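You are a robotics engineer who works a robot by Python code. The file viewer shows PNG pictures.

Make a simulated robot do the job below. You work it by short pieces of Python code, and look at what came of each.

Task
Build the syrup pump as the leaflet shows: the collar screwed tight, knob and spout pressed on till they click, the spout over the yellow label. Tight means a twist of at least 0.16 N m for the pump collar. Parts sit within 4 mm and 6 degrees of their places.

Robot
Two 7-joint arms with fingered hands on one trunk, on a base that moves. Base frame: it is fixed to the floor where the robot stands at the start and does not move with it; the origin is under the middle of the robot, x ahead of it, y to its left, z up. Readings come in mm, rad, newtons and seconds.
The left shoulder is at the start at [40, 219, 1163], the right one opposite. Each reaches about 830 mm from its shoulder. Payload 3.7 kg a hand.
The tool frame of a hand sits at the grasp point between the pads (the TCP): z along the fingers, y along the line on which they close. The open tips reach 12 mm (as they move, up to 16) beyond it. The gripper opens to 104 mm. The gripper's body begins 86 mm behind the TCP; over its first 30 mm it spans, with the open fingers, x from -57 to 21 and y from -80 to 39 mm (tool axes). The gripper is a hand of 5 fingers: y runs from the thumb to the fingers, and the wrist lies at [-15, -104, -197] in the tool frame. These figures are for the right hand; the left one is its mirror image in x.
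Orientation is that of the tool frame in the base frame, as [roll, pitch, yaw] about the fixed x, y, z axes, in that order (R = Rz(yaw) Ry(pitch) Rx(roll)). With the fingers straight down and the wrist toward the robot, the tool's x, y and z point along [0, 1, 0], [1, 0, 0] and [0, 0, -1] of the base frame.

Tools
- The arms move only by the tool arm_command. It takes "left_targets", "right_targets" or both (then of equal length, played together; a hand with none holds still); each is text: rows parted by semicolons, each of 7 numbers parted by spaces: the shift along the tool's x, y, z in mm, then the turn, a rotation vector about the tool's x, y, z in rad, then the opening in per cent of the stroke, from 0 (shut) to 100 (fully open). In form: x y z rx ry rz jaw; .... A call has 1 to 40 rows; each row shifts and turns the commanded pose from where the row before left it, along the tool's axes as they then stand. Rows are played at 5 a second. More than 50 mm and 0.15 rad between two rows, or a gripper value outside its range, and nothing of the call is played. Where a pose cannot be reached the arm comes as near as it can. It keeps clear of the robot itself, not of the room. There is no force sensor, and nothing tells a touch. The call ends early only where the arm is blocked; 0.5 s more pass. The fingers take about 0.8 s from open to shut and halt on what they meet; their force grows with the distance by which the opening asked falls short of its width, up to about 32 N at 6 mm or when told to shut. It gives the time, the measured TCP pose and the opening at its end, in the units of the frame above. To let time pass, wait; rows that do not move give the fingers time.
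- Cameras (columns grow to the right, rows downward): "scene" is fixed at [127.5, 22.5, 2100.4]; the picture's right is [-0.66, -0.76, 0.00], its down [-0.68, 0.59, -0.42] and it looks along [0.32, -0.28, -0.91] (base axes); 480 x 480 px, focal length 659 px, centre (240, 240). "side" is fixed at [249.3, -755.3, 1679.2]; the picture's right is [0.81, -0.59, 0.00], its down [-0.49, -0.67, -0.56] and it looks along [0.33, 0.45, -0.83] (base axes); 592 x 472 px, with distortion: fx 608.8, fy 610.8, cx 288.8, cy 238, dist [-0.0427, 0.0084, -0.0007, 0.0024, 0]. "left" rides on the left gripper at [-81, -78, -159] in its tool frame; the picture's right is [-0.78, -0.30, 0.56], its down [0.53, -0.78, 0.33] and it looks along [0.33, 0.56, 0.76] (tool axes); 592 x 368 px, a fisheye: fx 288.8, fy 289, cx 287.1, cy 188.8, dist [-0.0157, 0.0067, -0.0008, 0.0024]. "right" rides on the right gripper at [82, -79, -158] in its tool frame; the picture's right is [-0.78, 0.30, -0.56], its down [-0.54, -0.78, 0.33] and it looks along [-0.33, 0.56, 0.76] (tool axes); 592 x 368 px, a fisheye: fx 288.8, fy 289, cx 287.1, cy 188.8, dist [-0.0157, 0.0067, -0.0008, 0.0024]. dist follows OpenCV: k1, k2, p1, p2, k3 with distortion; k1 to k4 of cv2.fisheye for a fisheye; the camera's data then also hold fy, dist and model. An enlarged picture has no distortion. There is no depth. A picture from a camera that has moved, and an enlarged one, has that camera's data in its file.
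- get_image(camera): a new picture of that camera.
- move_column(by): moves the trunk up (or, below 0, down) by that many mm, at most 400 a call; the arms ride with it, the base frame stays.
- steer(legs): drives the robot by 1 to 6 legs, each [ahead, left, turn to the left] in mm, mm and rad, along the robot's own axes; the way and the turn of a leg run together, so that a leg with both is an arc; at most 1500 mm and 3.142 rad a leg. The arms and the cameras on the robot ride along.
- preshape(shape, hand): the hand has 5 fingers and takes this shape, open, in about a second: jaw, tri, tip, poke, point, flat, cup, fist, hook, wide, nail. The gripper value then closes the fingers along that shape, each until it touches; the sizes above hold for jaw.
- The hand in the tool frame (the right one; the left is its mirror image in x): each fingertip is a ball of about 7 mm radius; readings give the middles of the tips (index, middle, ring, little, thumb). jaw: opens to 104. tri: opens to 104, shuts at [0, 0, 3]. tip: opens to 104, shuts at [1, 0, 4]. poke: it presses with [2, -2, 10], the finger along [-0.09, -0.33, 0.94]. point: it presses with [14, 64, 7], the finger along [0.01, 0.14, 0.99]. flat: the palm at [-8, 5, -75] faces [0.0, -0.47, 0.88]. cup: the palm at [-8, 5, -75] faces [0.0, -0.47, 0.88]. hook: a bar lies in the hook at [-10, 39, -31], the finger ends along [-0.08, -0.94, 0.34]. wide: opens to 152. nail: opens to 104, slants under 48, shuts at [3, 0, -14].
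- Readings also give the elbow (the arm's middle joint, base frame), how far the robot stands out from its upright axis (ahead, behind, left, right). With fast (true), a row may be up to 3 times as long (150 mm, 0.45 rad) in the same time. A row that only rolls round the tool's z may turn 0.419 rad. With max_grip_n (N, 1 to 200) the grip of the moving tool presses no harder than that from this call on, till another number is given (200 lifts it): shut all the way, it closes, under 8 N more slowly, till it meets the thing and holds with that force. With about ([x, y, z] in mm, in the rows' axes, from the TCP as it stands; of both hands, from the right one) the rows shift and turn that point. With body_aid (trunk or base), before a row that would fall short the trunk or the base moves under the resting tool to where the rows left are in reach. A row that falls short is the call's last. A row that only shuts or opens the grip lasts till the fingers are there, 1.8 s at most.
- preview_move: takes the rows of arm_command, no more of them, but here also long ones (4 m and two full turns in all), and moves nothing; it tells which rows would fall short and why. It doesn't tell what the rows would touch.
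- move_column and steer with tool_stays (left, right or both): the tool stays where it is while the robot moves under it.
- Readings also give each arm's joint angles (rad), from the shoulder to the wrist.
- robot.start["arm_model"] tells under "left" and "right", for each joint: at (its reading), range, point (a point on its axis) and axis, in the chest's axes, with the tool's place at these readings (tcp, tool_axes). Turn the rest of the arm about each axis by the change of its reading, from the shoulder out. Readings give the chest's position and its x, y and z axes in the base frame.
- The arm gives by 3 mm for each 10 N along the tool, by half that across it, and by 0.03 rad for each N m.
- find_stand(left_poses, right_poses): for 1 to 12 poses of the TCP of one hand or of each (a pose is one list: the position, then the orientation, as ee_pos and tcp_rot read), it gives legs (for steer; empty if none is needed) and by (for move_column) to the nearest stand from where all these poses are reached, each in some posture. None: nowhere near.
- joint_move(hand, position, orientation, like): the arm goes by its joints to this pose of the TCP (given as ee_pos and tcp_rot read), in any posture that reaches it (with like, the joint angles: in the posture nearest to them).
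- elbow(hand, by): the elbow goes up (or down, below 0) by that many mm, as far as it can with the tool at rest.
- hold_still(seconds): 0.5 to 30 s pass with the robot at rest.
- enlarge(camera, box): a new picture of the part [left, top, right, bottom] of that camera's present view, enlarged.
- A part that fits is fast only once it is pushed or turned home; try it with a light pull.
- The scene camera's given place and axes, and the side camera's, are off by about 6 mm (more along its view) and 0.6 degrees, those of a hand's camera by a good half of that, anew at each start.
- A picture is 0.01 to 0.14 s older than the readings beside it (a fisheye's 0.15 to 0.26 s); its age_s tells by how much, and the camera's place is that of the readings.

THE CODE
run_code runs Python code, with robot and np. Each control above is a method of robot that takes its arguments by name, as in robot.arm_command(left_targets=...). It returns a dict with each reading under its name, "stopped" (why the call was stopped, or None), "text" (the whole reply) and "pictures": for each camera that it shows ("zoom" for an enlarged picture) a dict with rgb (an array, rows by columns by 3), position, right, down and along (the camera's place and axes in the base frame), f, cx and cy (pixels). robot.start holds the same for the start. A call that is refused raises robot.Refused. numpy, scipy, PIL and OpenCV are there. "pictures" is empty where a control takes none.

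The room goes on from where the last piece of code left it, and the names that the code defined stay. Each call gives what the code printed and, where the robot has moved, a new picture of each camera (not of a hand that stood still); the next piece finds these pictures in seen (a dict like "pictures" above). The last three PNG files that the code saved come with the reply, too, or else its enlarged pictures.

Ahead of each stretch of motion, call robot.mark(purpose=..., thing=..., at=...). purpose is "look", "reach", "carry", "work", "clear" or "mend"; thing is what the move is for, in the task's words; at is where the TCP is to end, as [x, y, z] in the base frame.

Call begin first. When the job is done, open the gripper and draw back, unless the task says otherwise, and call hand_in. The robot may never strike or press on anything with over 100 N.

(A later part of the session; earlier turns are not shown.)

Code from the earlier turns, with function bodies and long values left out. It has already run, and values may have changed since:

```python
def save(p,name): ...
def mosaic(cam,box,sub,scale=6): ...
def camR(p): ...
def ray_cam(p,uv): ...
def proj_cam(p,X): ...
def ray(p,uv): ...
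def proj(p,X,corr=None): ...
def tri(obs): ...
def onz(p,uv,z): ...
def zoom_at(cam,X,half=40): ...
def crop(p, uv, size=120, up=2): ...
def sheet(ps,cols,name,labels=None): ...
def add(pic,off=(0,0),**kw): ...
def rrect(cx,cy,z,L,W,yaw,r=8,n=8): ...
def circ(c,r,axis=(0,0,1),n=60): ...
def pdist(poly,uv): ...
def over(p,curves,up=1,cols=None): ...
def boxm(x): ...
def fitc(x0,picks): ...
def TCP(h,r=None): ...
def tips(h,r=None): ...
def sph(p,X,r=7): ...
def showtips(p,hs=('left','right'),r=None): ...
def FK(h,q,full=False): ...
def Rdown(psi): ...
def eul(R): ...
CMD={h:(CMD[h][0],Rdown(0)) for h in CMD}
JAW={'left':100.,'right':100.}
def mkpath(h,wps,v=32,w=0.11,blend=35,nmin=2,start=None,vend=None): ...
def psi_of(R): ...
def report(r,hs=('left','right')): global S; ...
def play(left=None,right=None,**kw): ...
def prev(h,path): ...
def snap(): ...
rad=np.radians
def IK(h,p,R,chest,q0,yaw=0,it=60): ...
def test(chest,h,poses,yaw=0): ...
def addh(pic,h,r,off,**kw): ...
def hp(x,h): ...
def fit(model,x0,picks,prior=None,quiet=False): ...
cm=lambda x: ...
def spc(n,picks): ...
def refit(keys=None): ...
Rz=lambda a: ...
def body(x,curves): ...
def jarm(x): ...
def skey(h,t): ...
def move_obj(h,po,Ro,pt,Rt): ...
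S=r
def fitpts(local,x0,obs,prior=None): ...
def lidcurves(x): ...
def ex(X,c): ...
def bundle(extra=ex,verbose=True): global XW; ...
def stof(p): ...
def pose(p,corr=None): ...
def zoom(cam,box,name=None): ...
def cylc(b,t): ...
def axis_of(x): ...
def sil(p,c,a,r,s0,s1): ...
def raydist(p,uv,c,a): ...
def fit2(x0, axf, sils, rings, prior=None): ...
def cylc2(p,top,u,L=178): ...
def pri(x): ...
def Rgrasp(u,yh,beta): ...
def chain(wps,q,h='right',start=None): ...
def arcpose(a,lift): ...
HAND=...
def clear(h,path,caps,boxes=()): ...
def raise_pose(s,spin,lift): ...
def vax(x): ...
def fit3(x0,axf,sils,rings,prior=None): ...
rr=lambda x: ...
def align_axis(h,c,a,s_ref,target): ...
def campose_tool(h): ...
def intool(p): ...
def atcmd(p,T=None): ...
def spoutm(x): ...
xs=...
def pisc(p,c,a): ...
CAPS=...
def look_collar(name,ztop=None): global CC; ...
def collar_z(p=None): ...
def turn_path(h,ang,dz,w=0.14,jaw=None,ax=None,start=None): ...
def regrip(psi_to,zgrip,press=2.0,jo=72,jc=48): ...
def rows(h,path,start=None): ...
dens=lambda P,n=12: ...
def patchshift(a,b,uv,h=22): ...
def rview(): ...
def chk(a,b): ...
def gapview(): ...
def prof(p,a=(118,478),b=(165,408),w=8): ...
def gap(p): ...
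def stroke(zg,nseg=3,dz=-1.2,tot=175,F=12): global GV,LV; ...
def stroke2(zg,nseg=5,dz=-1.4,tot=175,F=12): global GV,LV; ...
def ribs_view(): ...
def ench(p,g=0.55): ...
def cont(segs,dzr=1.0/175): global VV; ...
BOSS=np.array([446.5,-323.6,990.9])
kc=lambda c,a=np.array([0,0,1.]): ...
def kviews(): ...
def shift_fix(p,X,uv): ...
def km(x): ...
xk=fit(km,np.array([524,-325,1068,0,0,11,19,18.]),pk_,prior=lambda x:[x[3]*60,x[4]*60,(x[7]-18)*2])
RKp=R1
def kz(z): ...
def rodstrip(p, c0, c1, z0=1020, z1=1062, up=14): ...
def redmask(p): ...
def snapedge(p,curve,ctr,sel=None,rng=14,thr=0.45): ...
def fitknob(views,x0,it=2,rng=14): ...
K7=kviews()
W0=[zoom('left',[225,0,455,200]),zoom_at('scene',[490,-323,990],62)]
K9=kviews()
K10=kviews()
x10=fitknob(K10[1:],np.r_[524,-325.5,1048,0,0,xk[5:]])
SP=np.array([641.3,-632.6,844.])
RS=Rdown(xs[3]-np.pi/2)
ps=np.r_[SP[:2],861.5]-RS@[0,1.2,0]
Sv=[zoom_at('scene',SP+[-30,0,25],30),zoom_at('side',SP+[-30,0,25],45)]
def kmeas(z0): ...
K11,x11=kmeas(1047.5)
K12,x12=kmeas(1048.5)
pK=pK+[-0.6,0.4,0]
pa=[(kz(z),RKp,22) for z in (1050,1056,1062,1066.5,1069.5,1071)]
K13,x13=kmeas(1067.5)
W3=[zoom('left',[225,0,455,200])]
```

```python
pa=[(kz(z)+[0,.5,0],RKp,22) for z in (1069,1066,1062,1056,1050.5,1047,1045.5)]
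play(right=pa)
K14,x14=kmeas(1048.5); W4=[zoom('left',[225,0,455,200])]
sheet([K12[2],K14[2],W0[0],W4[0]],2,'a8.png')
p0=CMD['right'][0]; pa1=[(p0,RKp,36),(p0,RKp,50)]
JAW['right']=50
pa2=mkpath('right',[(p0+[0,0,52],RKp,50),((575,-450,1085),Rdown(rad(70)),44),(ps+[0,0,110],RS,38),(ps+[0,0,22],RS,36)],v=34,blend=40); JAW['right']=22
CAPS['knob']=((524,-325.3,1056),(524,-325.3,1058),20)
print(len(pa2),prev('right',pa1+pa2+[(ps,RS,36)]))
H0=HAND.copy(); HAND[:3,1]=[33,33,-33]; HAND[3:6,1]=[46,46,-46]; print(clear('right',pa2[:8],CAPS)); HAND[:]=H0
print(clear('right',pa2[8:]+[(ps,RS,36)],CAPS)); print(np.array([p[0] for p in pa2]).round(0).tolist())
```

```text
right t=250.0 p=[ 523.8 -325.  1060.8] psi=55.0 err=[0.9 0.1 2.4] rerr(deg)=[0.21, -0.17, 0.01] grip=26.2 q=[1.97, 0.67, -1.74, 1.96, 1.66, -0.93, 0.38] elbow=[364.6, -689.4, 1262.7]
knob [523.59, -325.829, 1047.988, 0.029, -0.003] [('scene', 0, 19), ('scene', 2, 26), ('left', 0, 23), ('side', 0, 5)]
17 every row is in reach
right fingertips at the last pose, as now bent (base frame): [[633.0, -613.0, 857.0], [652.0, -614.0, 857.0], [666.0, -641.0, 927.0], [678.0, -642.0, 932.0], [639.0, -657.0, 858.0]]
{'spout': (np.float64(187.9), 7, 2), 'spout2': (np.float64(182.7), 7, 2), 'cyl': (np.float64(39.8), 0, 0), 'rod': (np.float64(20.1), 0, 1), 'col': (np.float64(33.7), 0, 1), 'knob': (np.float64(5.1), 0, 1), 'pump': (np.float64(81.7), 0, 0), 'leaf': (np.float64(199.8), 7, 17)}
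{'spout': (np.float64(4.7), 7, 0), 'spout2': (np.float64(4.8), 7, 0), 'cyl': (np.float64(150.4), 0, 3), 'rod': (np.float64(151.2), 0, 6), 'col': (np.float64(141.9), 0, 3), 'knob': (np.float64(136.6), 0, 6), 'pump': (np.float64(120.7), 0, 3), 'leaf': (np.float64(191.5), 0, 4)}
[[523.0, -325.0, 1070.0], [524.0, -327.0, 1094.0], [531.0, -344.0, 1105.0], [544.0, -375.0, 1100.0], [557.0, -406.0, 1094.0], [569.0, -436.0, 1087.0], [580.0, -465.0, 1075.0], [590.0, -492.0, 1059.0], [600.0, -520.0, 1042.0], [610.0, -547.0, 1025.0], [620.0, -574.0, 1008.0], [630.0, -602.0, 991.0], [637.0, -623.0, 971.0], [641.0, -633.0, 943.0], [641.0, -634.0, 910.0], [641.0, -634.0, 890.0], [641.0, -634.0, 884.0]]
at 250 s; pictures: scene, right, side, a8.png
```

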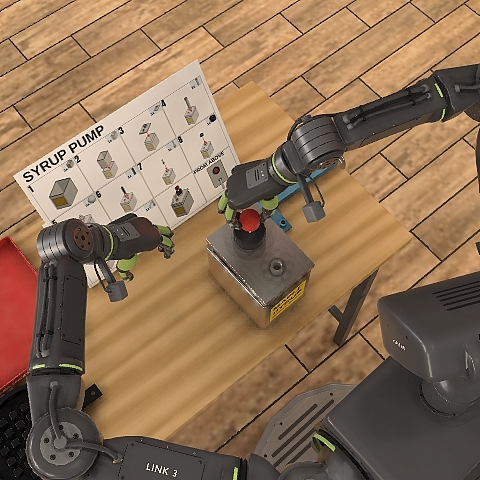

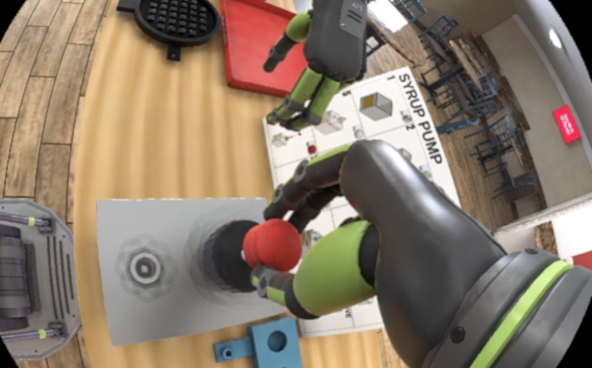

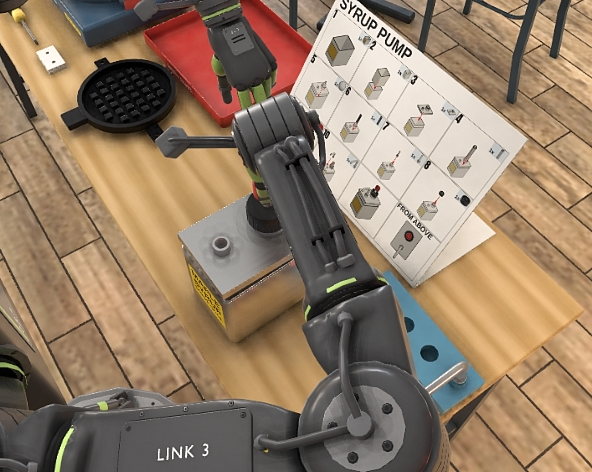

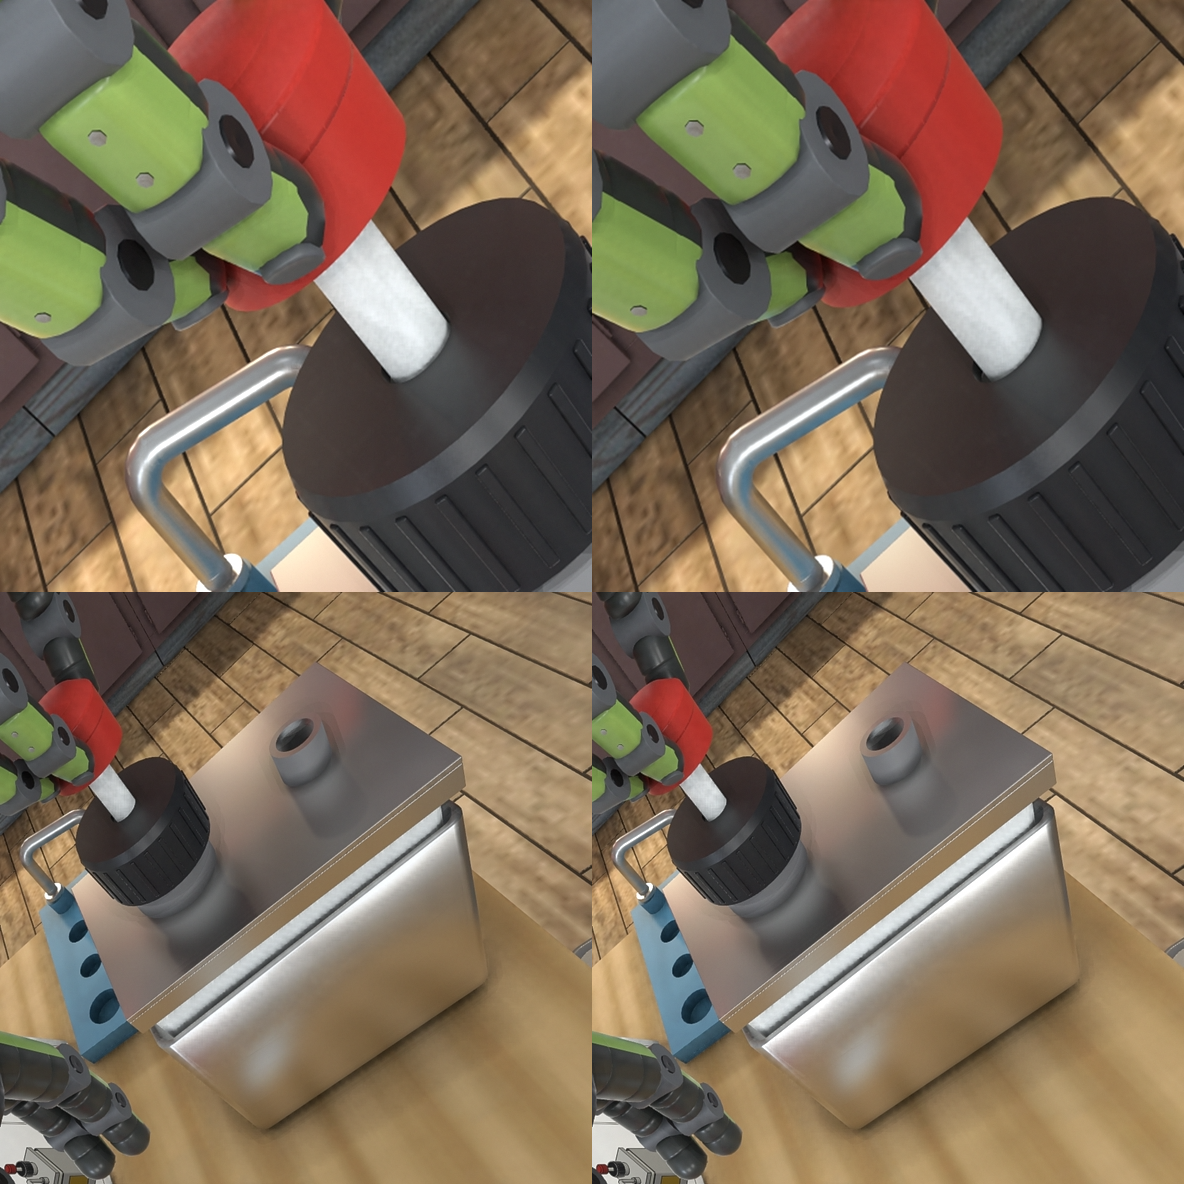

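```python
robot.mark(purpose='clear',thing='knob',at=(p0+[0,0,35]).round(0).tolist())
play(right=pa1)
robot.mark(purpose='reach',thing='spout',at=ps.round(0).tolist())
play(right=pa2,max_grip_n=12)
snap()
def spv(X=SP): return [zoom_at('right',X+[-22,0,28],75),zoom_at('scene',X+[-25,0,25],34),zoom_at('side',X+[-25,0,25],52),zoom_at('left',X+[-25,0,25],30)]
S1=spv(); sheet([over(showtips(p,('right',)),spoutm(xs)+[circ(SP,10.8)]) for p in S1],2,'a8.png'); print(S['right_fingertips'])
```

```text
right t=251.9 p=[ 523.7 -325.6 1058.3] psi=55.1 err=[ 0.8 -0.5 -0.1] rerr(deg)=[0.1, -0.03, 0.07] grip=51.7 q=[1.97, 0.67, -1.74, 1.96, 1.66, -0.93, 0.38] elbow=[367.8, -691.5, 1263.9]
right t=256.4 p=[ 642.2 -635.   884.1] psi=85.8 err=[ 1.  -1.2  0.6] rerr(deg)=[-0.02, 0.23, -0.07] grip=37.9 q=[1.39, 0.79, -1.52, 0.8, 2.19, -1.41, -1.59] elbow=[355.9, -723.3, 1126.3]
[[9.1, 25.8, 4.1], [-9.6, 25.7, 3.9], [-25.4, -6.8, -55.6], [-35.8, -7.7, -62.5], [-0.7, -26.2, 3.0]]
at 256 s; pictures: scene, right, side, a8.png
```

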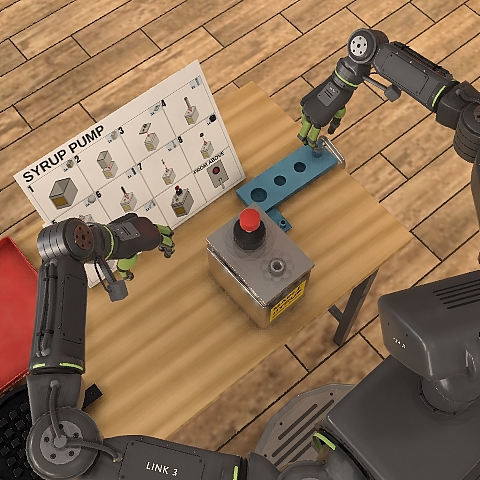

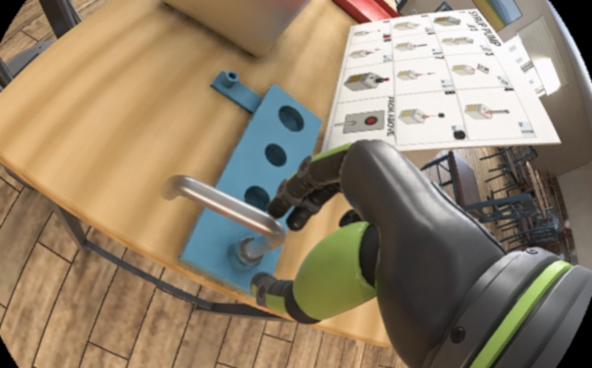

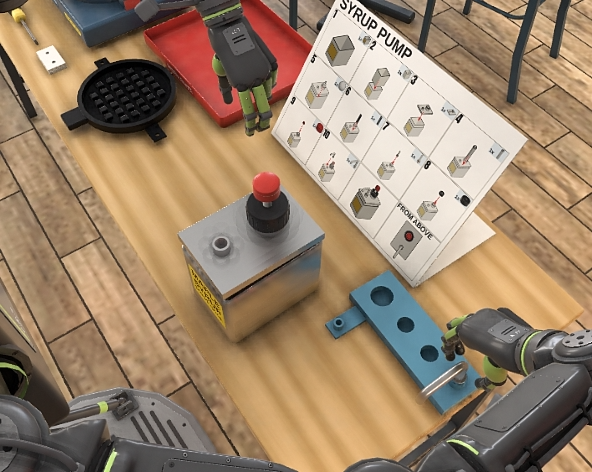

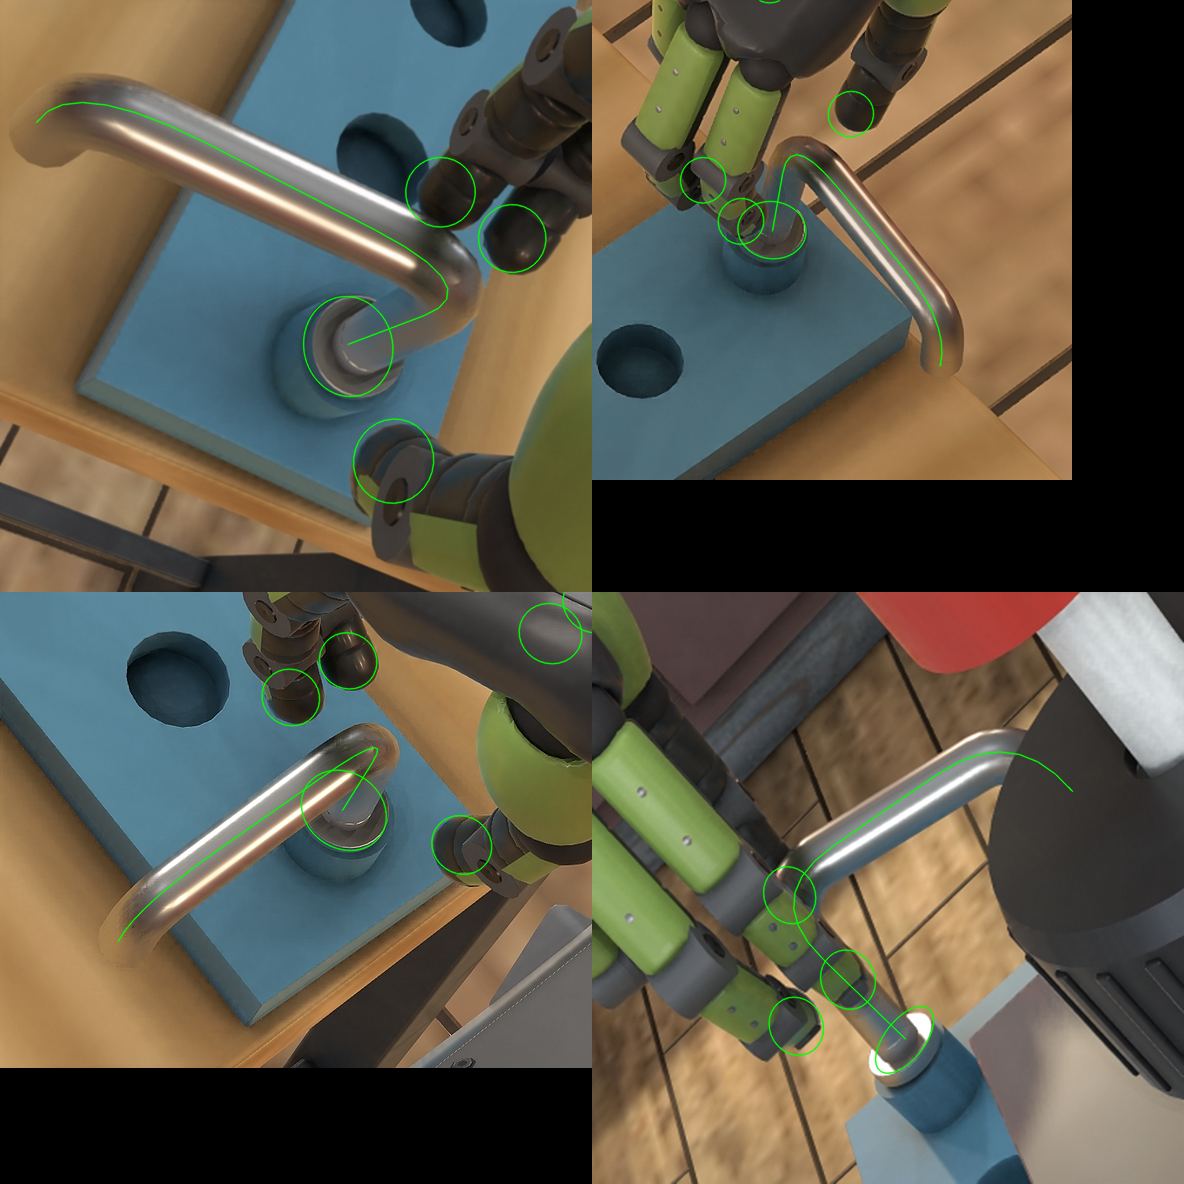

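```python
ps=ps+[-0.3,0.5,0]
pa=mkpath('right',[(ps,RS,30)],v=10)+[(ps,RS,18),(ps,RS,4)]
play(right=pa,max_grip_n=12)
S2=spv(); sheet([over(showtips(p,('right',)),spoutm(xs)+[circ(SP,10.8)]) for p in S2],2,'a8.png'); print(S['right_fingertips'])
```

```text
right t=259.1 p=[ 640.9 -633.6  861.7] psi=85.8 err=[-0.  -0.3  0.2] rerr(deg)=[0.11, 0.22, -0.07] grip=7.9 q=[1.38, 0.78, -1.58, 0.78, 2.24, -1.37, -1.63] elbow=[358.8, -720.7, 1116.3]
[[8.8, 10.4, 4.3], [-8.9, 9.1, 2.7], [-24.7, -6.8, -59.2], [-34.2, -7.7, -67.6], [-0.3, -10.5, 1.8]]
at 259 s; pictures: scene, right, side, a8.png
```

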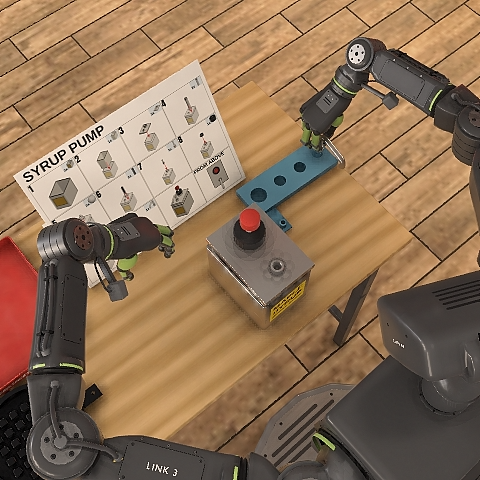

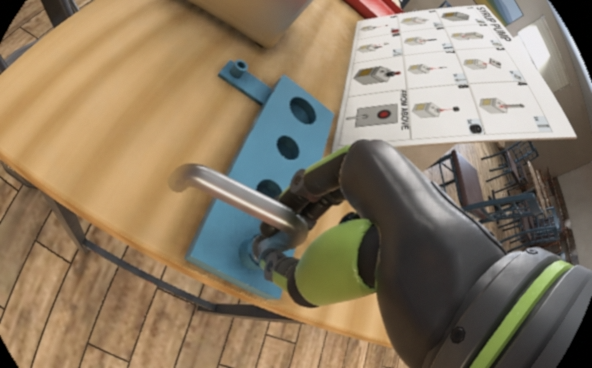

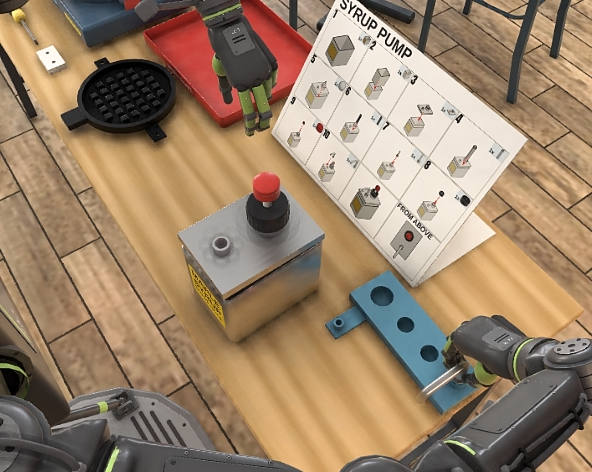

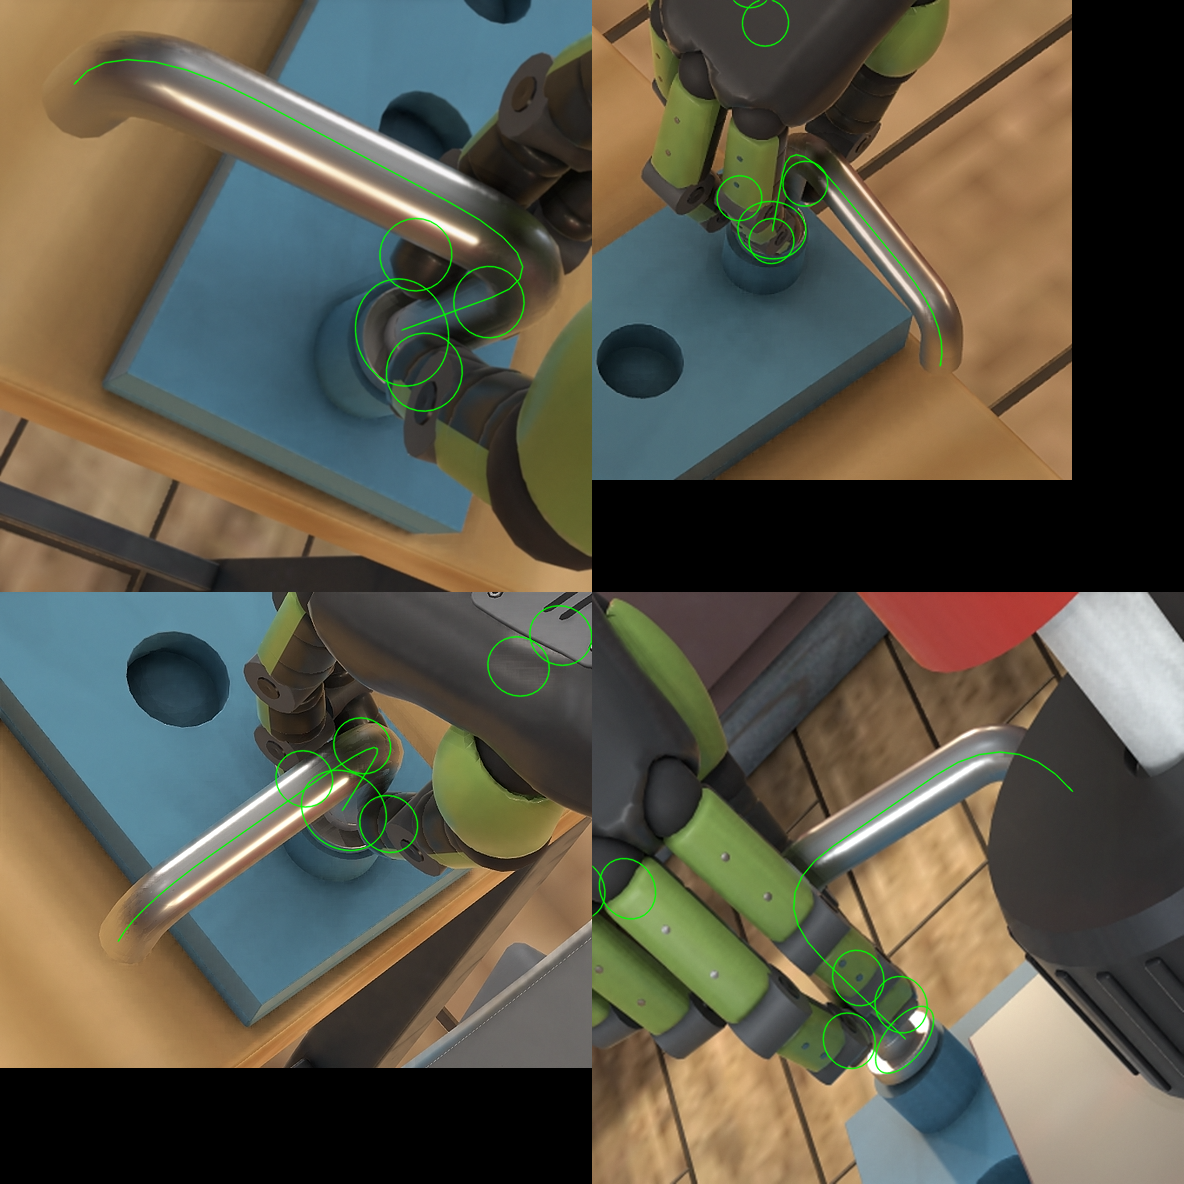

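```python
robot.mark(purpose='carry',thing='spout',at=[446,-325,1011])
SB=[155,140,325,300]
T0=zoom('right',SB)
play(right=[(ps+[0,0,z],RS,4) for z in (2,6,9)])
T1=zoom('right',SB); a=patchshift(T0,T1,(300,190),h=30); print(a,S['right_grip_width'])
if abs(a[0])+abs(a[1])<12 and S['right_grip_width']>5.5:
    play(right=[(ps+[0,0,z],RS,4) for z in (12,18,25,30,33)])
T2=zoom('right',SB); snap(); dz=CMD['right'][0][2]-ps[2]
S3=spv(SP+[0,0,dz]); x3=xs.copy(); x3[2]+=dz
sheet([T0,T2]+[over(p,spoutm(x3)+[circ(SP+[0,0,dz],10.8)]) for p in S3],3,'a8.png')
```

```text
right t=260.1 p=[ 640.9 -635.1  870.3] psi=85.8 err=[-0.  -1.8 -0.2] rerr(deg)=[0.11, 0.22, -0.07] grip=6.2 q=[1.4, 0.79, -1.57, 0.79, 2.23, -1.38, -1.62] elbow=[356.4, -722.1, 1122.4]
(-9, 0, 1.0) 6.2
right t=261.6 p=[ 641.5 -634.2  893. ] psi=85.8 err=[ 0.6 -0.9 -1.5] rerr(deg)=[-0.02, 0.23, -0.07] grip=6.2 q=[1.43, 0.81, -1.56, 0.82, 2.22, -1.41, -1.58] elbow=[358.2, -726.3, 1131.8]
at 262 s; pictures: scene, right, side, a8.png
```

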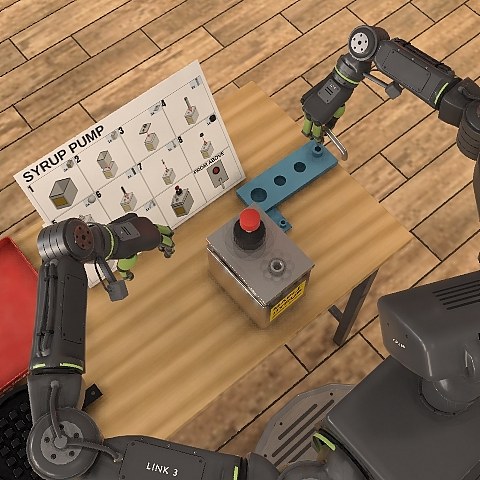

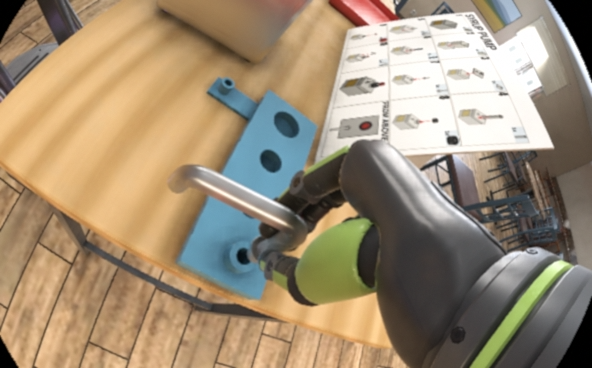

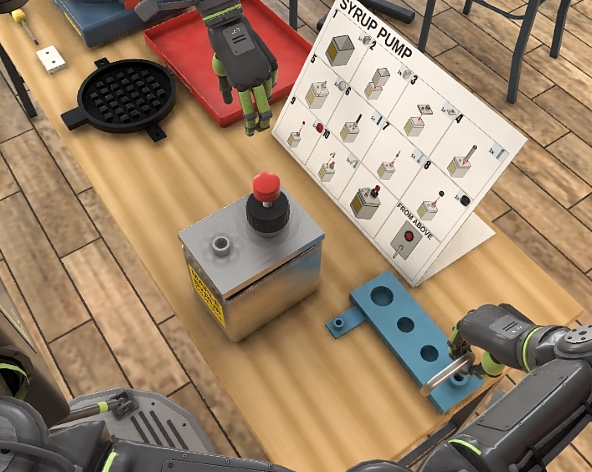

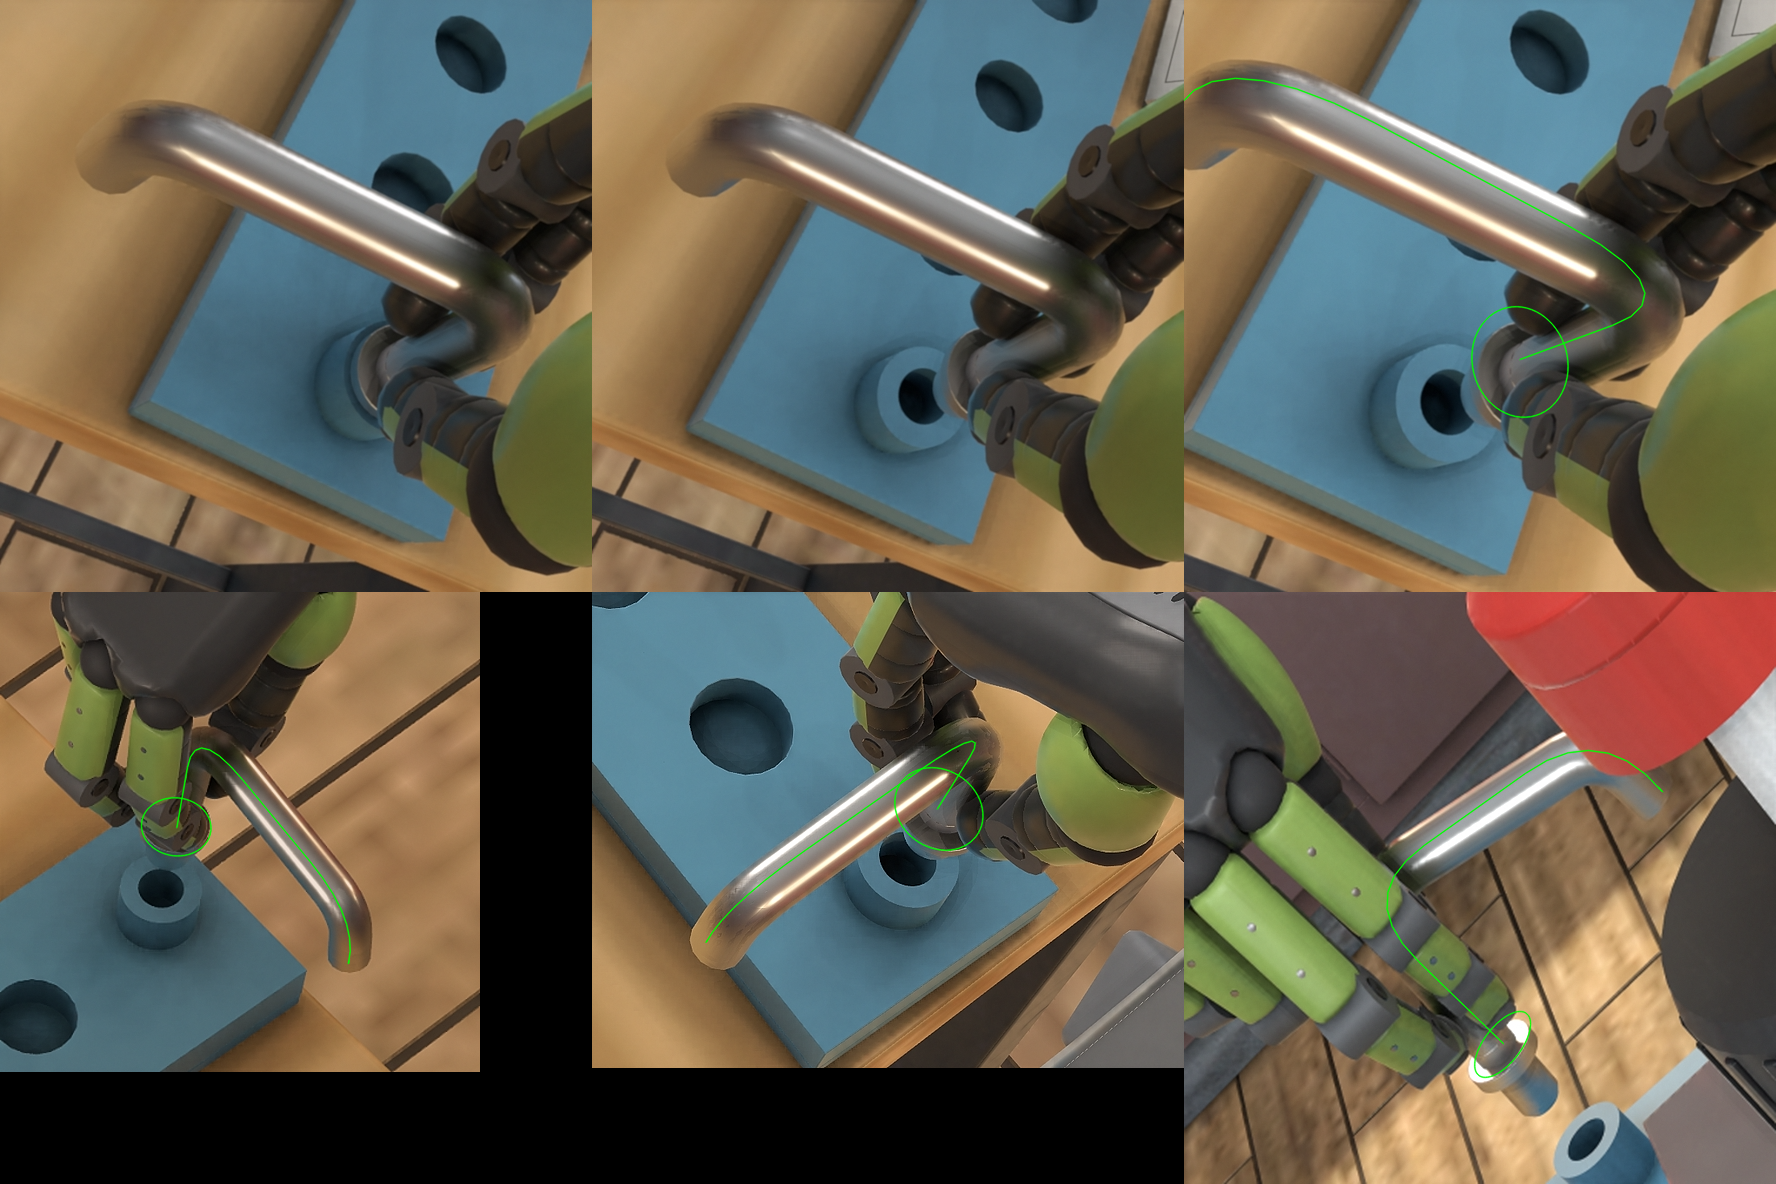

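```python
Bz=[zoom_at('side',BOSS,22),zoom_at('scene',BOSS,18),zoom_at('left',BOSS,20)]
sheet([over(p,[circ(BOSS,12.3),circ(BOSS,8.9)]) for p in Bz],3,'a8.png')
RT=Rdown(rad(88.6)); pb=np.r_[BOSS[:2],1037]-RT@[0,1.6,0]
pa=mkpath('right',[((625,-610,985),RS,4),((470,-430,1068),RT,4),(pb+[0,0,28],RT,4),(pb,RT,4)],v=28,blend=45)
print(len(pa),prev('right',pa+[(pb-[0,0,30],RT,4)])); print(clear('right',pa+[(pb-[0,0,k],RT,4) for k in (10,20,30)],CAPS))
print(np.array([p[0] for p in pa]).round(0).tolist())
```

```text
19 every row is in reach
right fingertips at the last pose, as now bent (base frame): [[438.0, -316.0, 1003.0], [456.0, -316.0, 1003.0], [472.0, -332.0, 1072.0], [484.0, -332.0, 1078.0], [446.0, -336.0, 1004.0]]
{'spout': (np.float64(5.3), 0, 2), 'spout2': (np.float64(5.3), 0, 2), 'cyl': (np.float64(33.9), 21, 17), 'rod': (np.float64(20.3), 21, 17), 'col': (np.float64(27.8), 21, 17), 'knob': (np.float64(6.2), 21, 17), 'pump': (np.float64(19.0), 21, 0), 'leaf': (np.float64(223.5), 7, 4)}
[[639.0, -631.0, 904.0], [635.0, -625.0, 927.0], [630.0, -618.0, 953.0], [622.0, -607.0, 975.0], [609.0, -592.0, 992.0], [593.0, -572.0, 1002.0], [575.0, -552.0, 1012.0], [558.0, -532.0, 1021.0], [540.0, -512.0, 1030.0], [523.0, -491.0, 1040.0], [505.0, -471.0, 1049.0], [488.0, -450.0, 1058.0], [475.0, -428.0, 1064.0], [465.0, -403.0, 1067.0], [458.0, -375.0, 1066.0], [450.0, -342.0, 1064.0], [447.0, -326.0, 1055.0], [446.0, -325.0, 1043.0], [446.0, -325.0, 1037.0]]
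at 262 s; pictures: scene, side, a8.png
```

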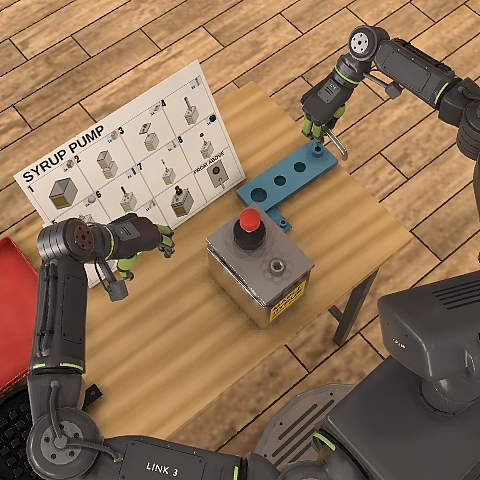

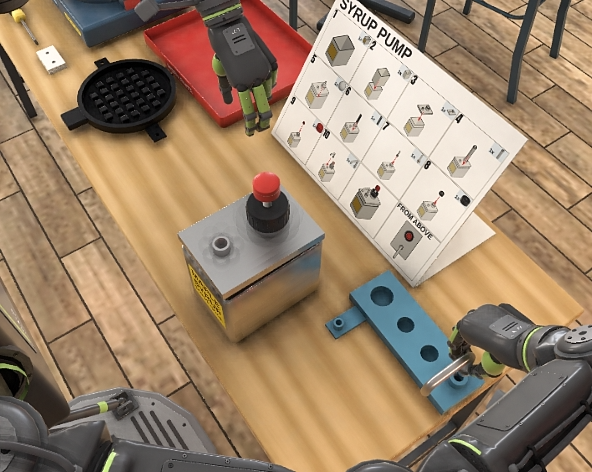

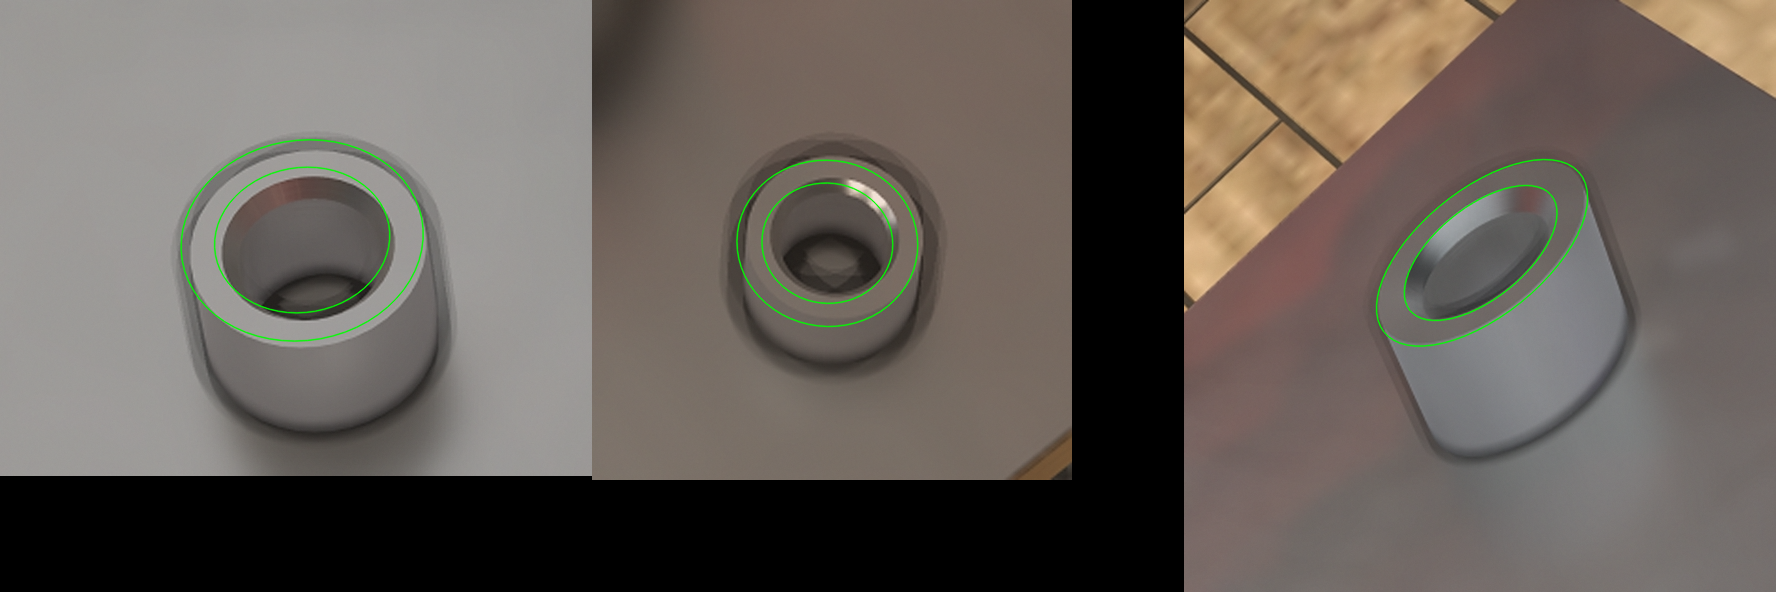

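```python
BOSS,e=tri([(Bz[0],(308.3,248.5)),(Bz[1],(243,236))]); print(BOSS,e)
Bl=shift_fix(Bz[2],BOSS,proj(Bz[2],np.array([446.5,-323.6,990.9]))+[0.5,0]); LPARK=Bl['fix']
pb=np.r_[BOSS[:2],1037]-RT@[0,1.8,0]
pa=mkpath('right',[((625,-610,985),RS,4),((466,-430,1068),RT,4),(pb+[0,0,28],RT,4),(pb,RT,4)],v=28,blend=45)
play(right=pa); snap()
def bviews(): return [zoom('right',[215,205,315,305]),zoom_at('scene',BOSS+[0,0,14],24),zoom('left',[312,0,392,60]),zoom_at('side',BOSS+[0,0,14],32)]
B1=bviews(); sheet(B1,2,'a8.png')
```

```text
[ 446.4 -325.   991.1] [0.1, 0.1]
right t=266.5 p=[ 447.3 -328.2 1037.4] psi=88.5 err=[ 0.9 -1.4  0.4] rerr(deg)=[0.09, 0.05, -0.07] grip=7.0 q=[1.82, 0.74, -1.61, 2.06, 1.96, -0.98, -0.28] elbow=[365.1, -707.4, 1221.0]
at 267 s; pictures: scene, right, side, a8.png
```

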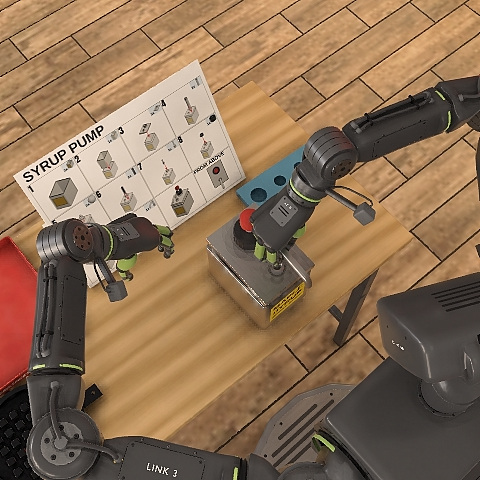

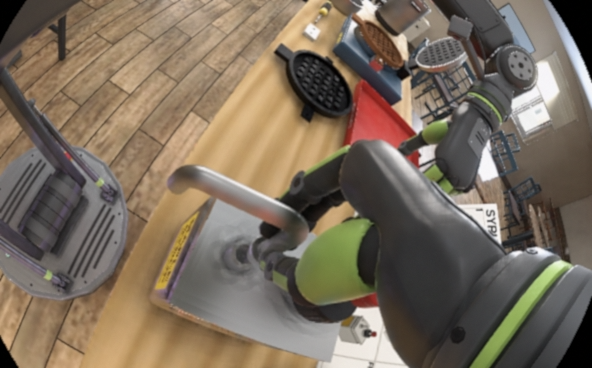

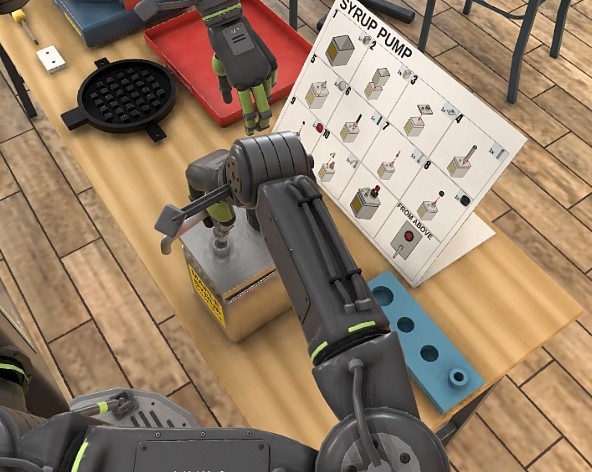

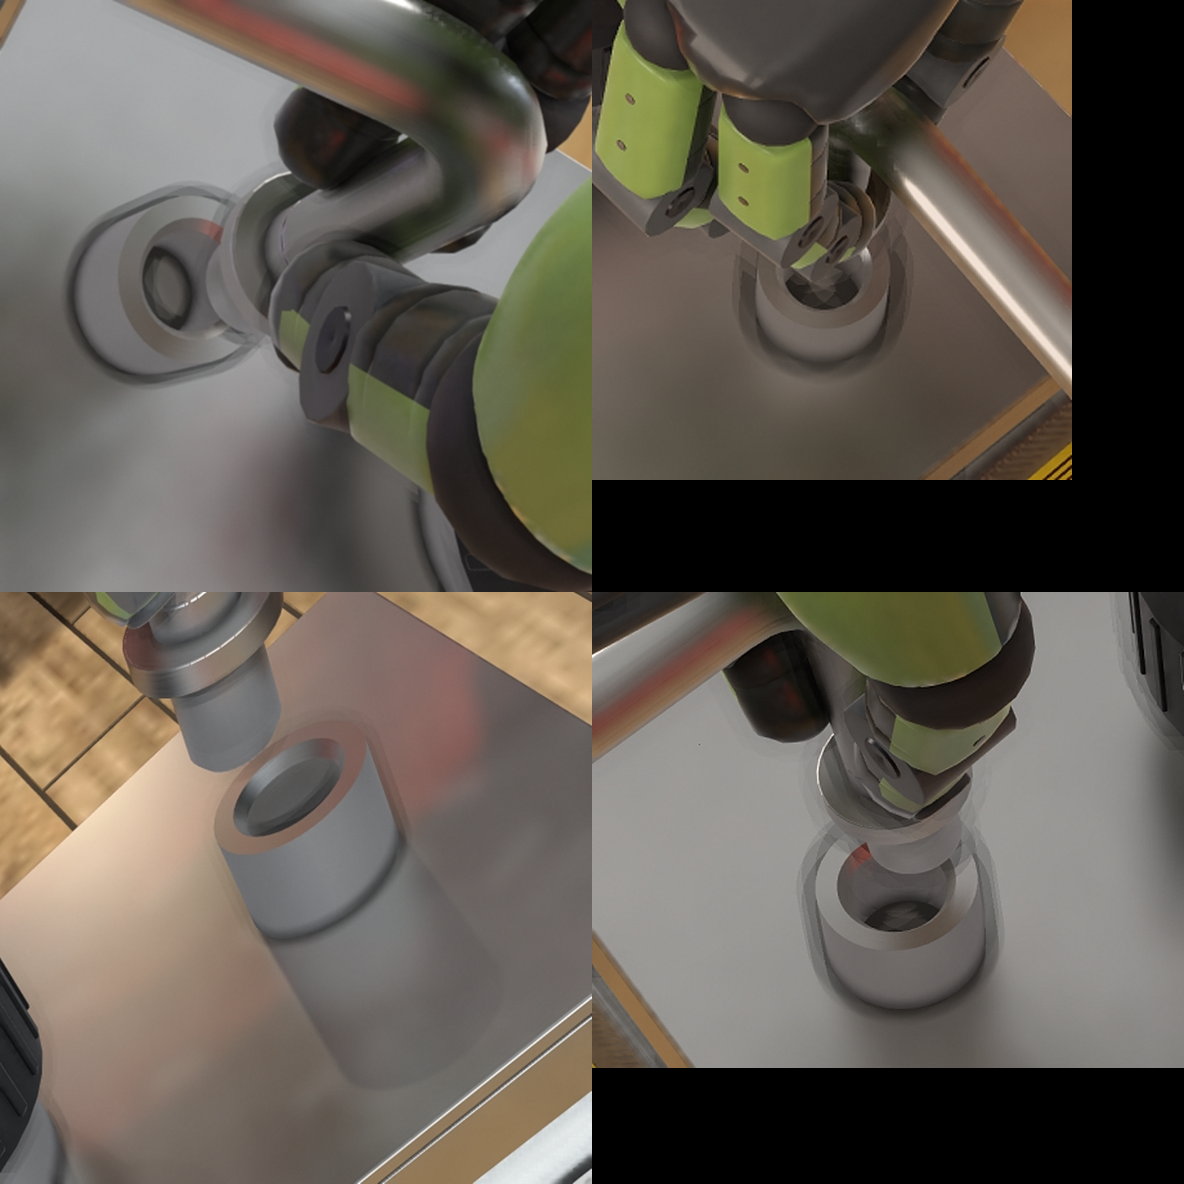

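```python
Xs=BOSS+[0,0,18]
B2=[zoom('right',[235,222,285,276]),zoom_at('scene',Xs,13),zoom('left',[326,0,366,34]),zoom_at('side',Xs,17)]
def ench2(p,lo=50,hi=190):
    q=dict(p); q['rgb']=(255*np.clip((p['rgb'].astype(float)-lo)/(hi-lo),0,1)).astype(np.uint8); return q
sheet([ench2(B2[0],40,170),ench2(B2[1],30,150),ench2(B2[2],40,190),ench2(B2[3],50,180)],2,'a8.png')
B3=[zoom('right',[150,140,320,300]),zoom_at('scene',BOSS+[-38,0,50],36),zoom('left',[250,0,400,110]),zoom_at('side',BOSS+[-38,0,50],50)]
sheet(B3,2,'a9.png')
```

```text
at 267 s; pictures: a8.png, a9.png
```

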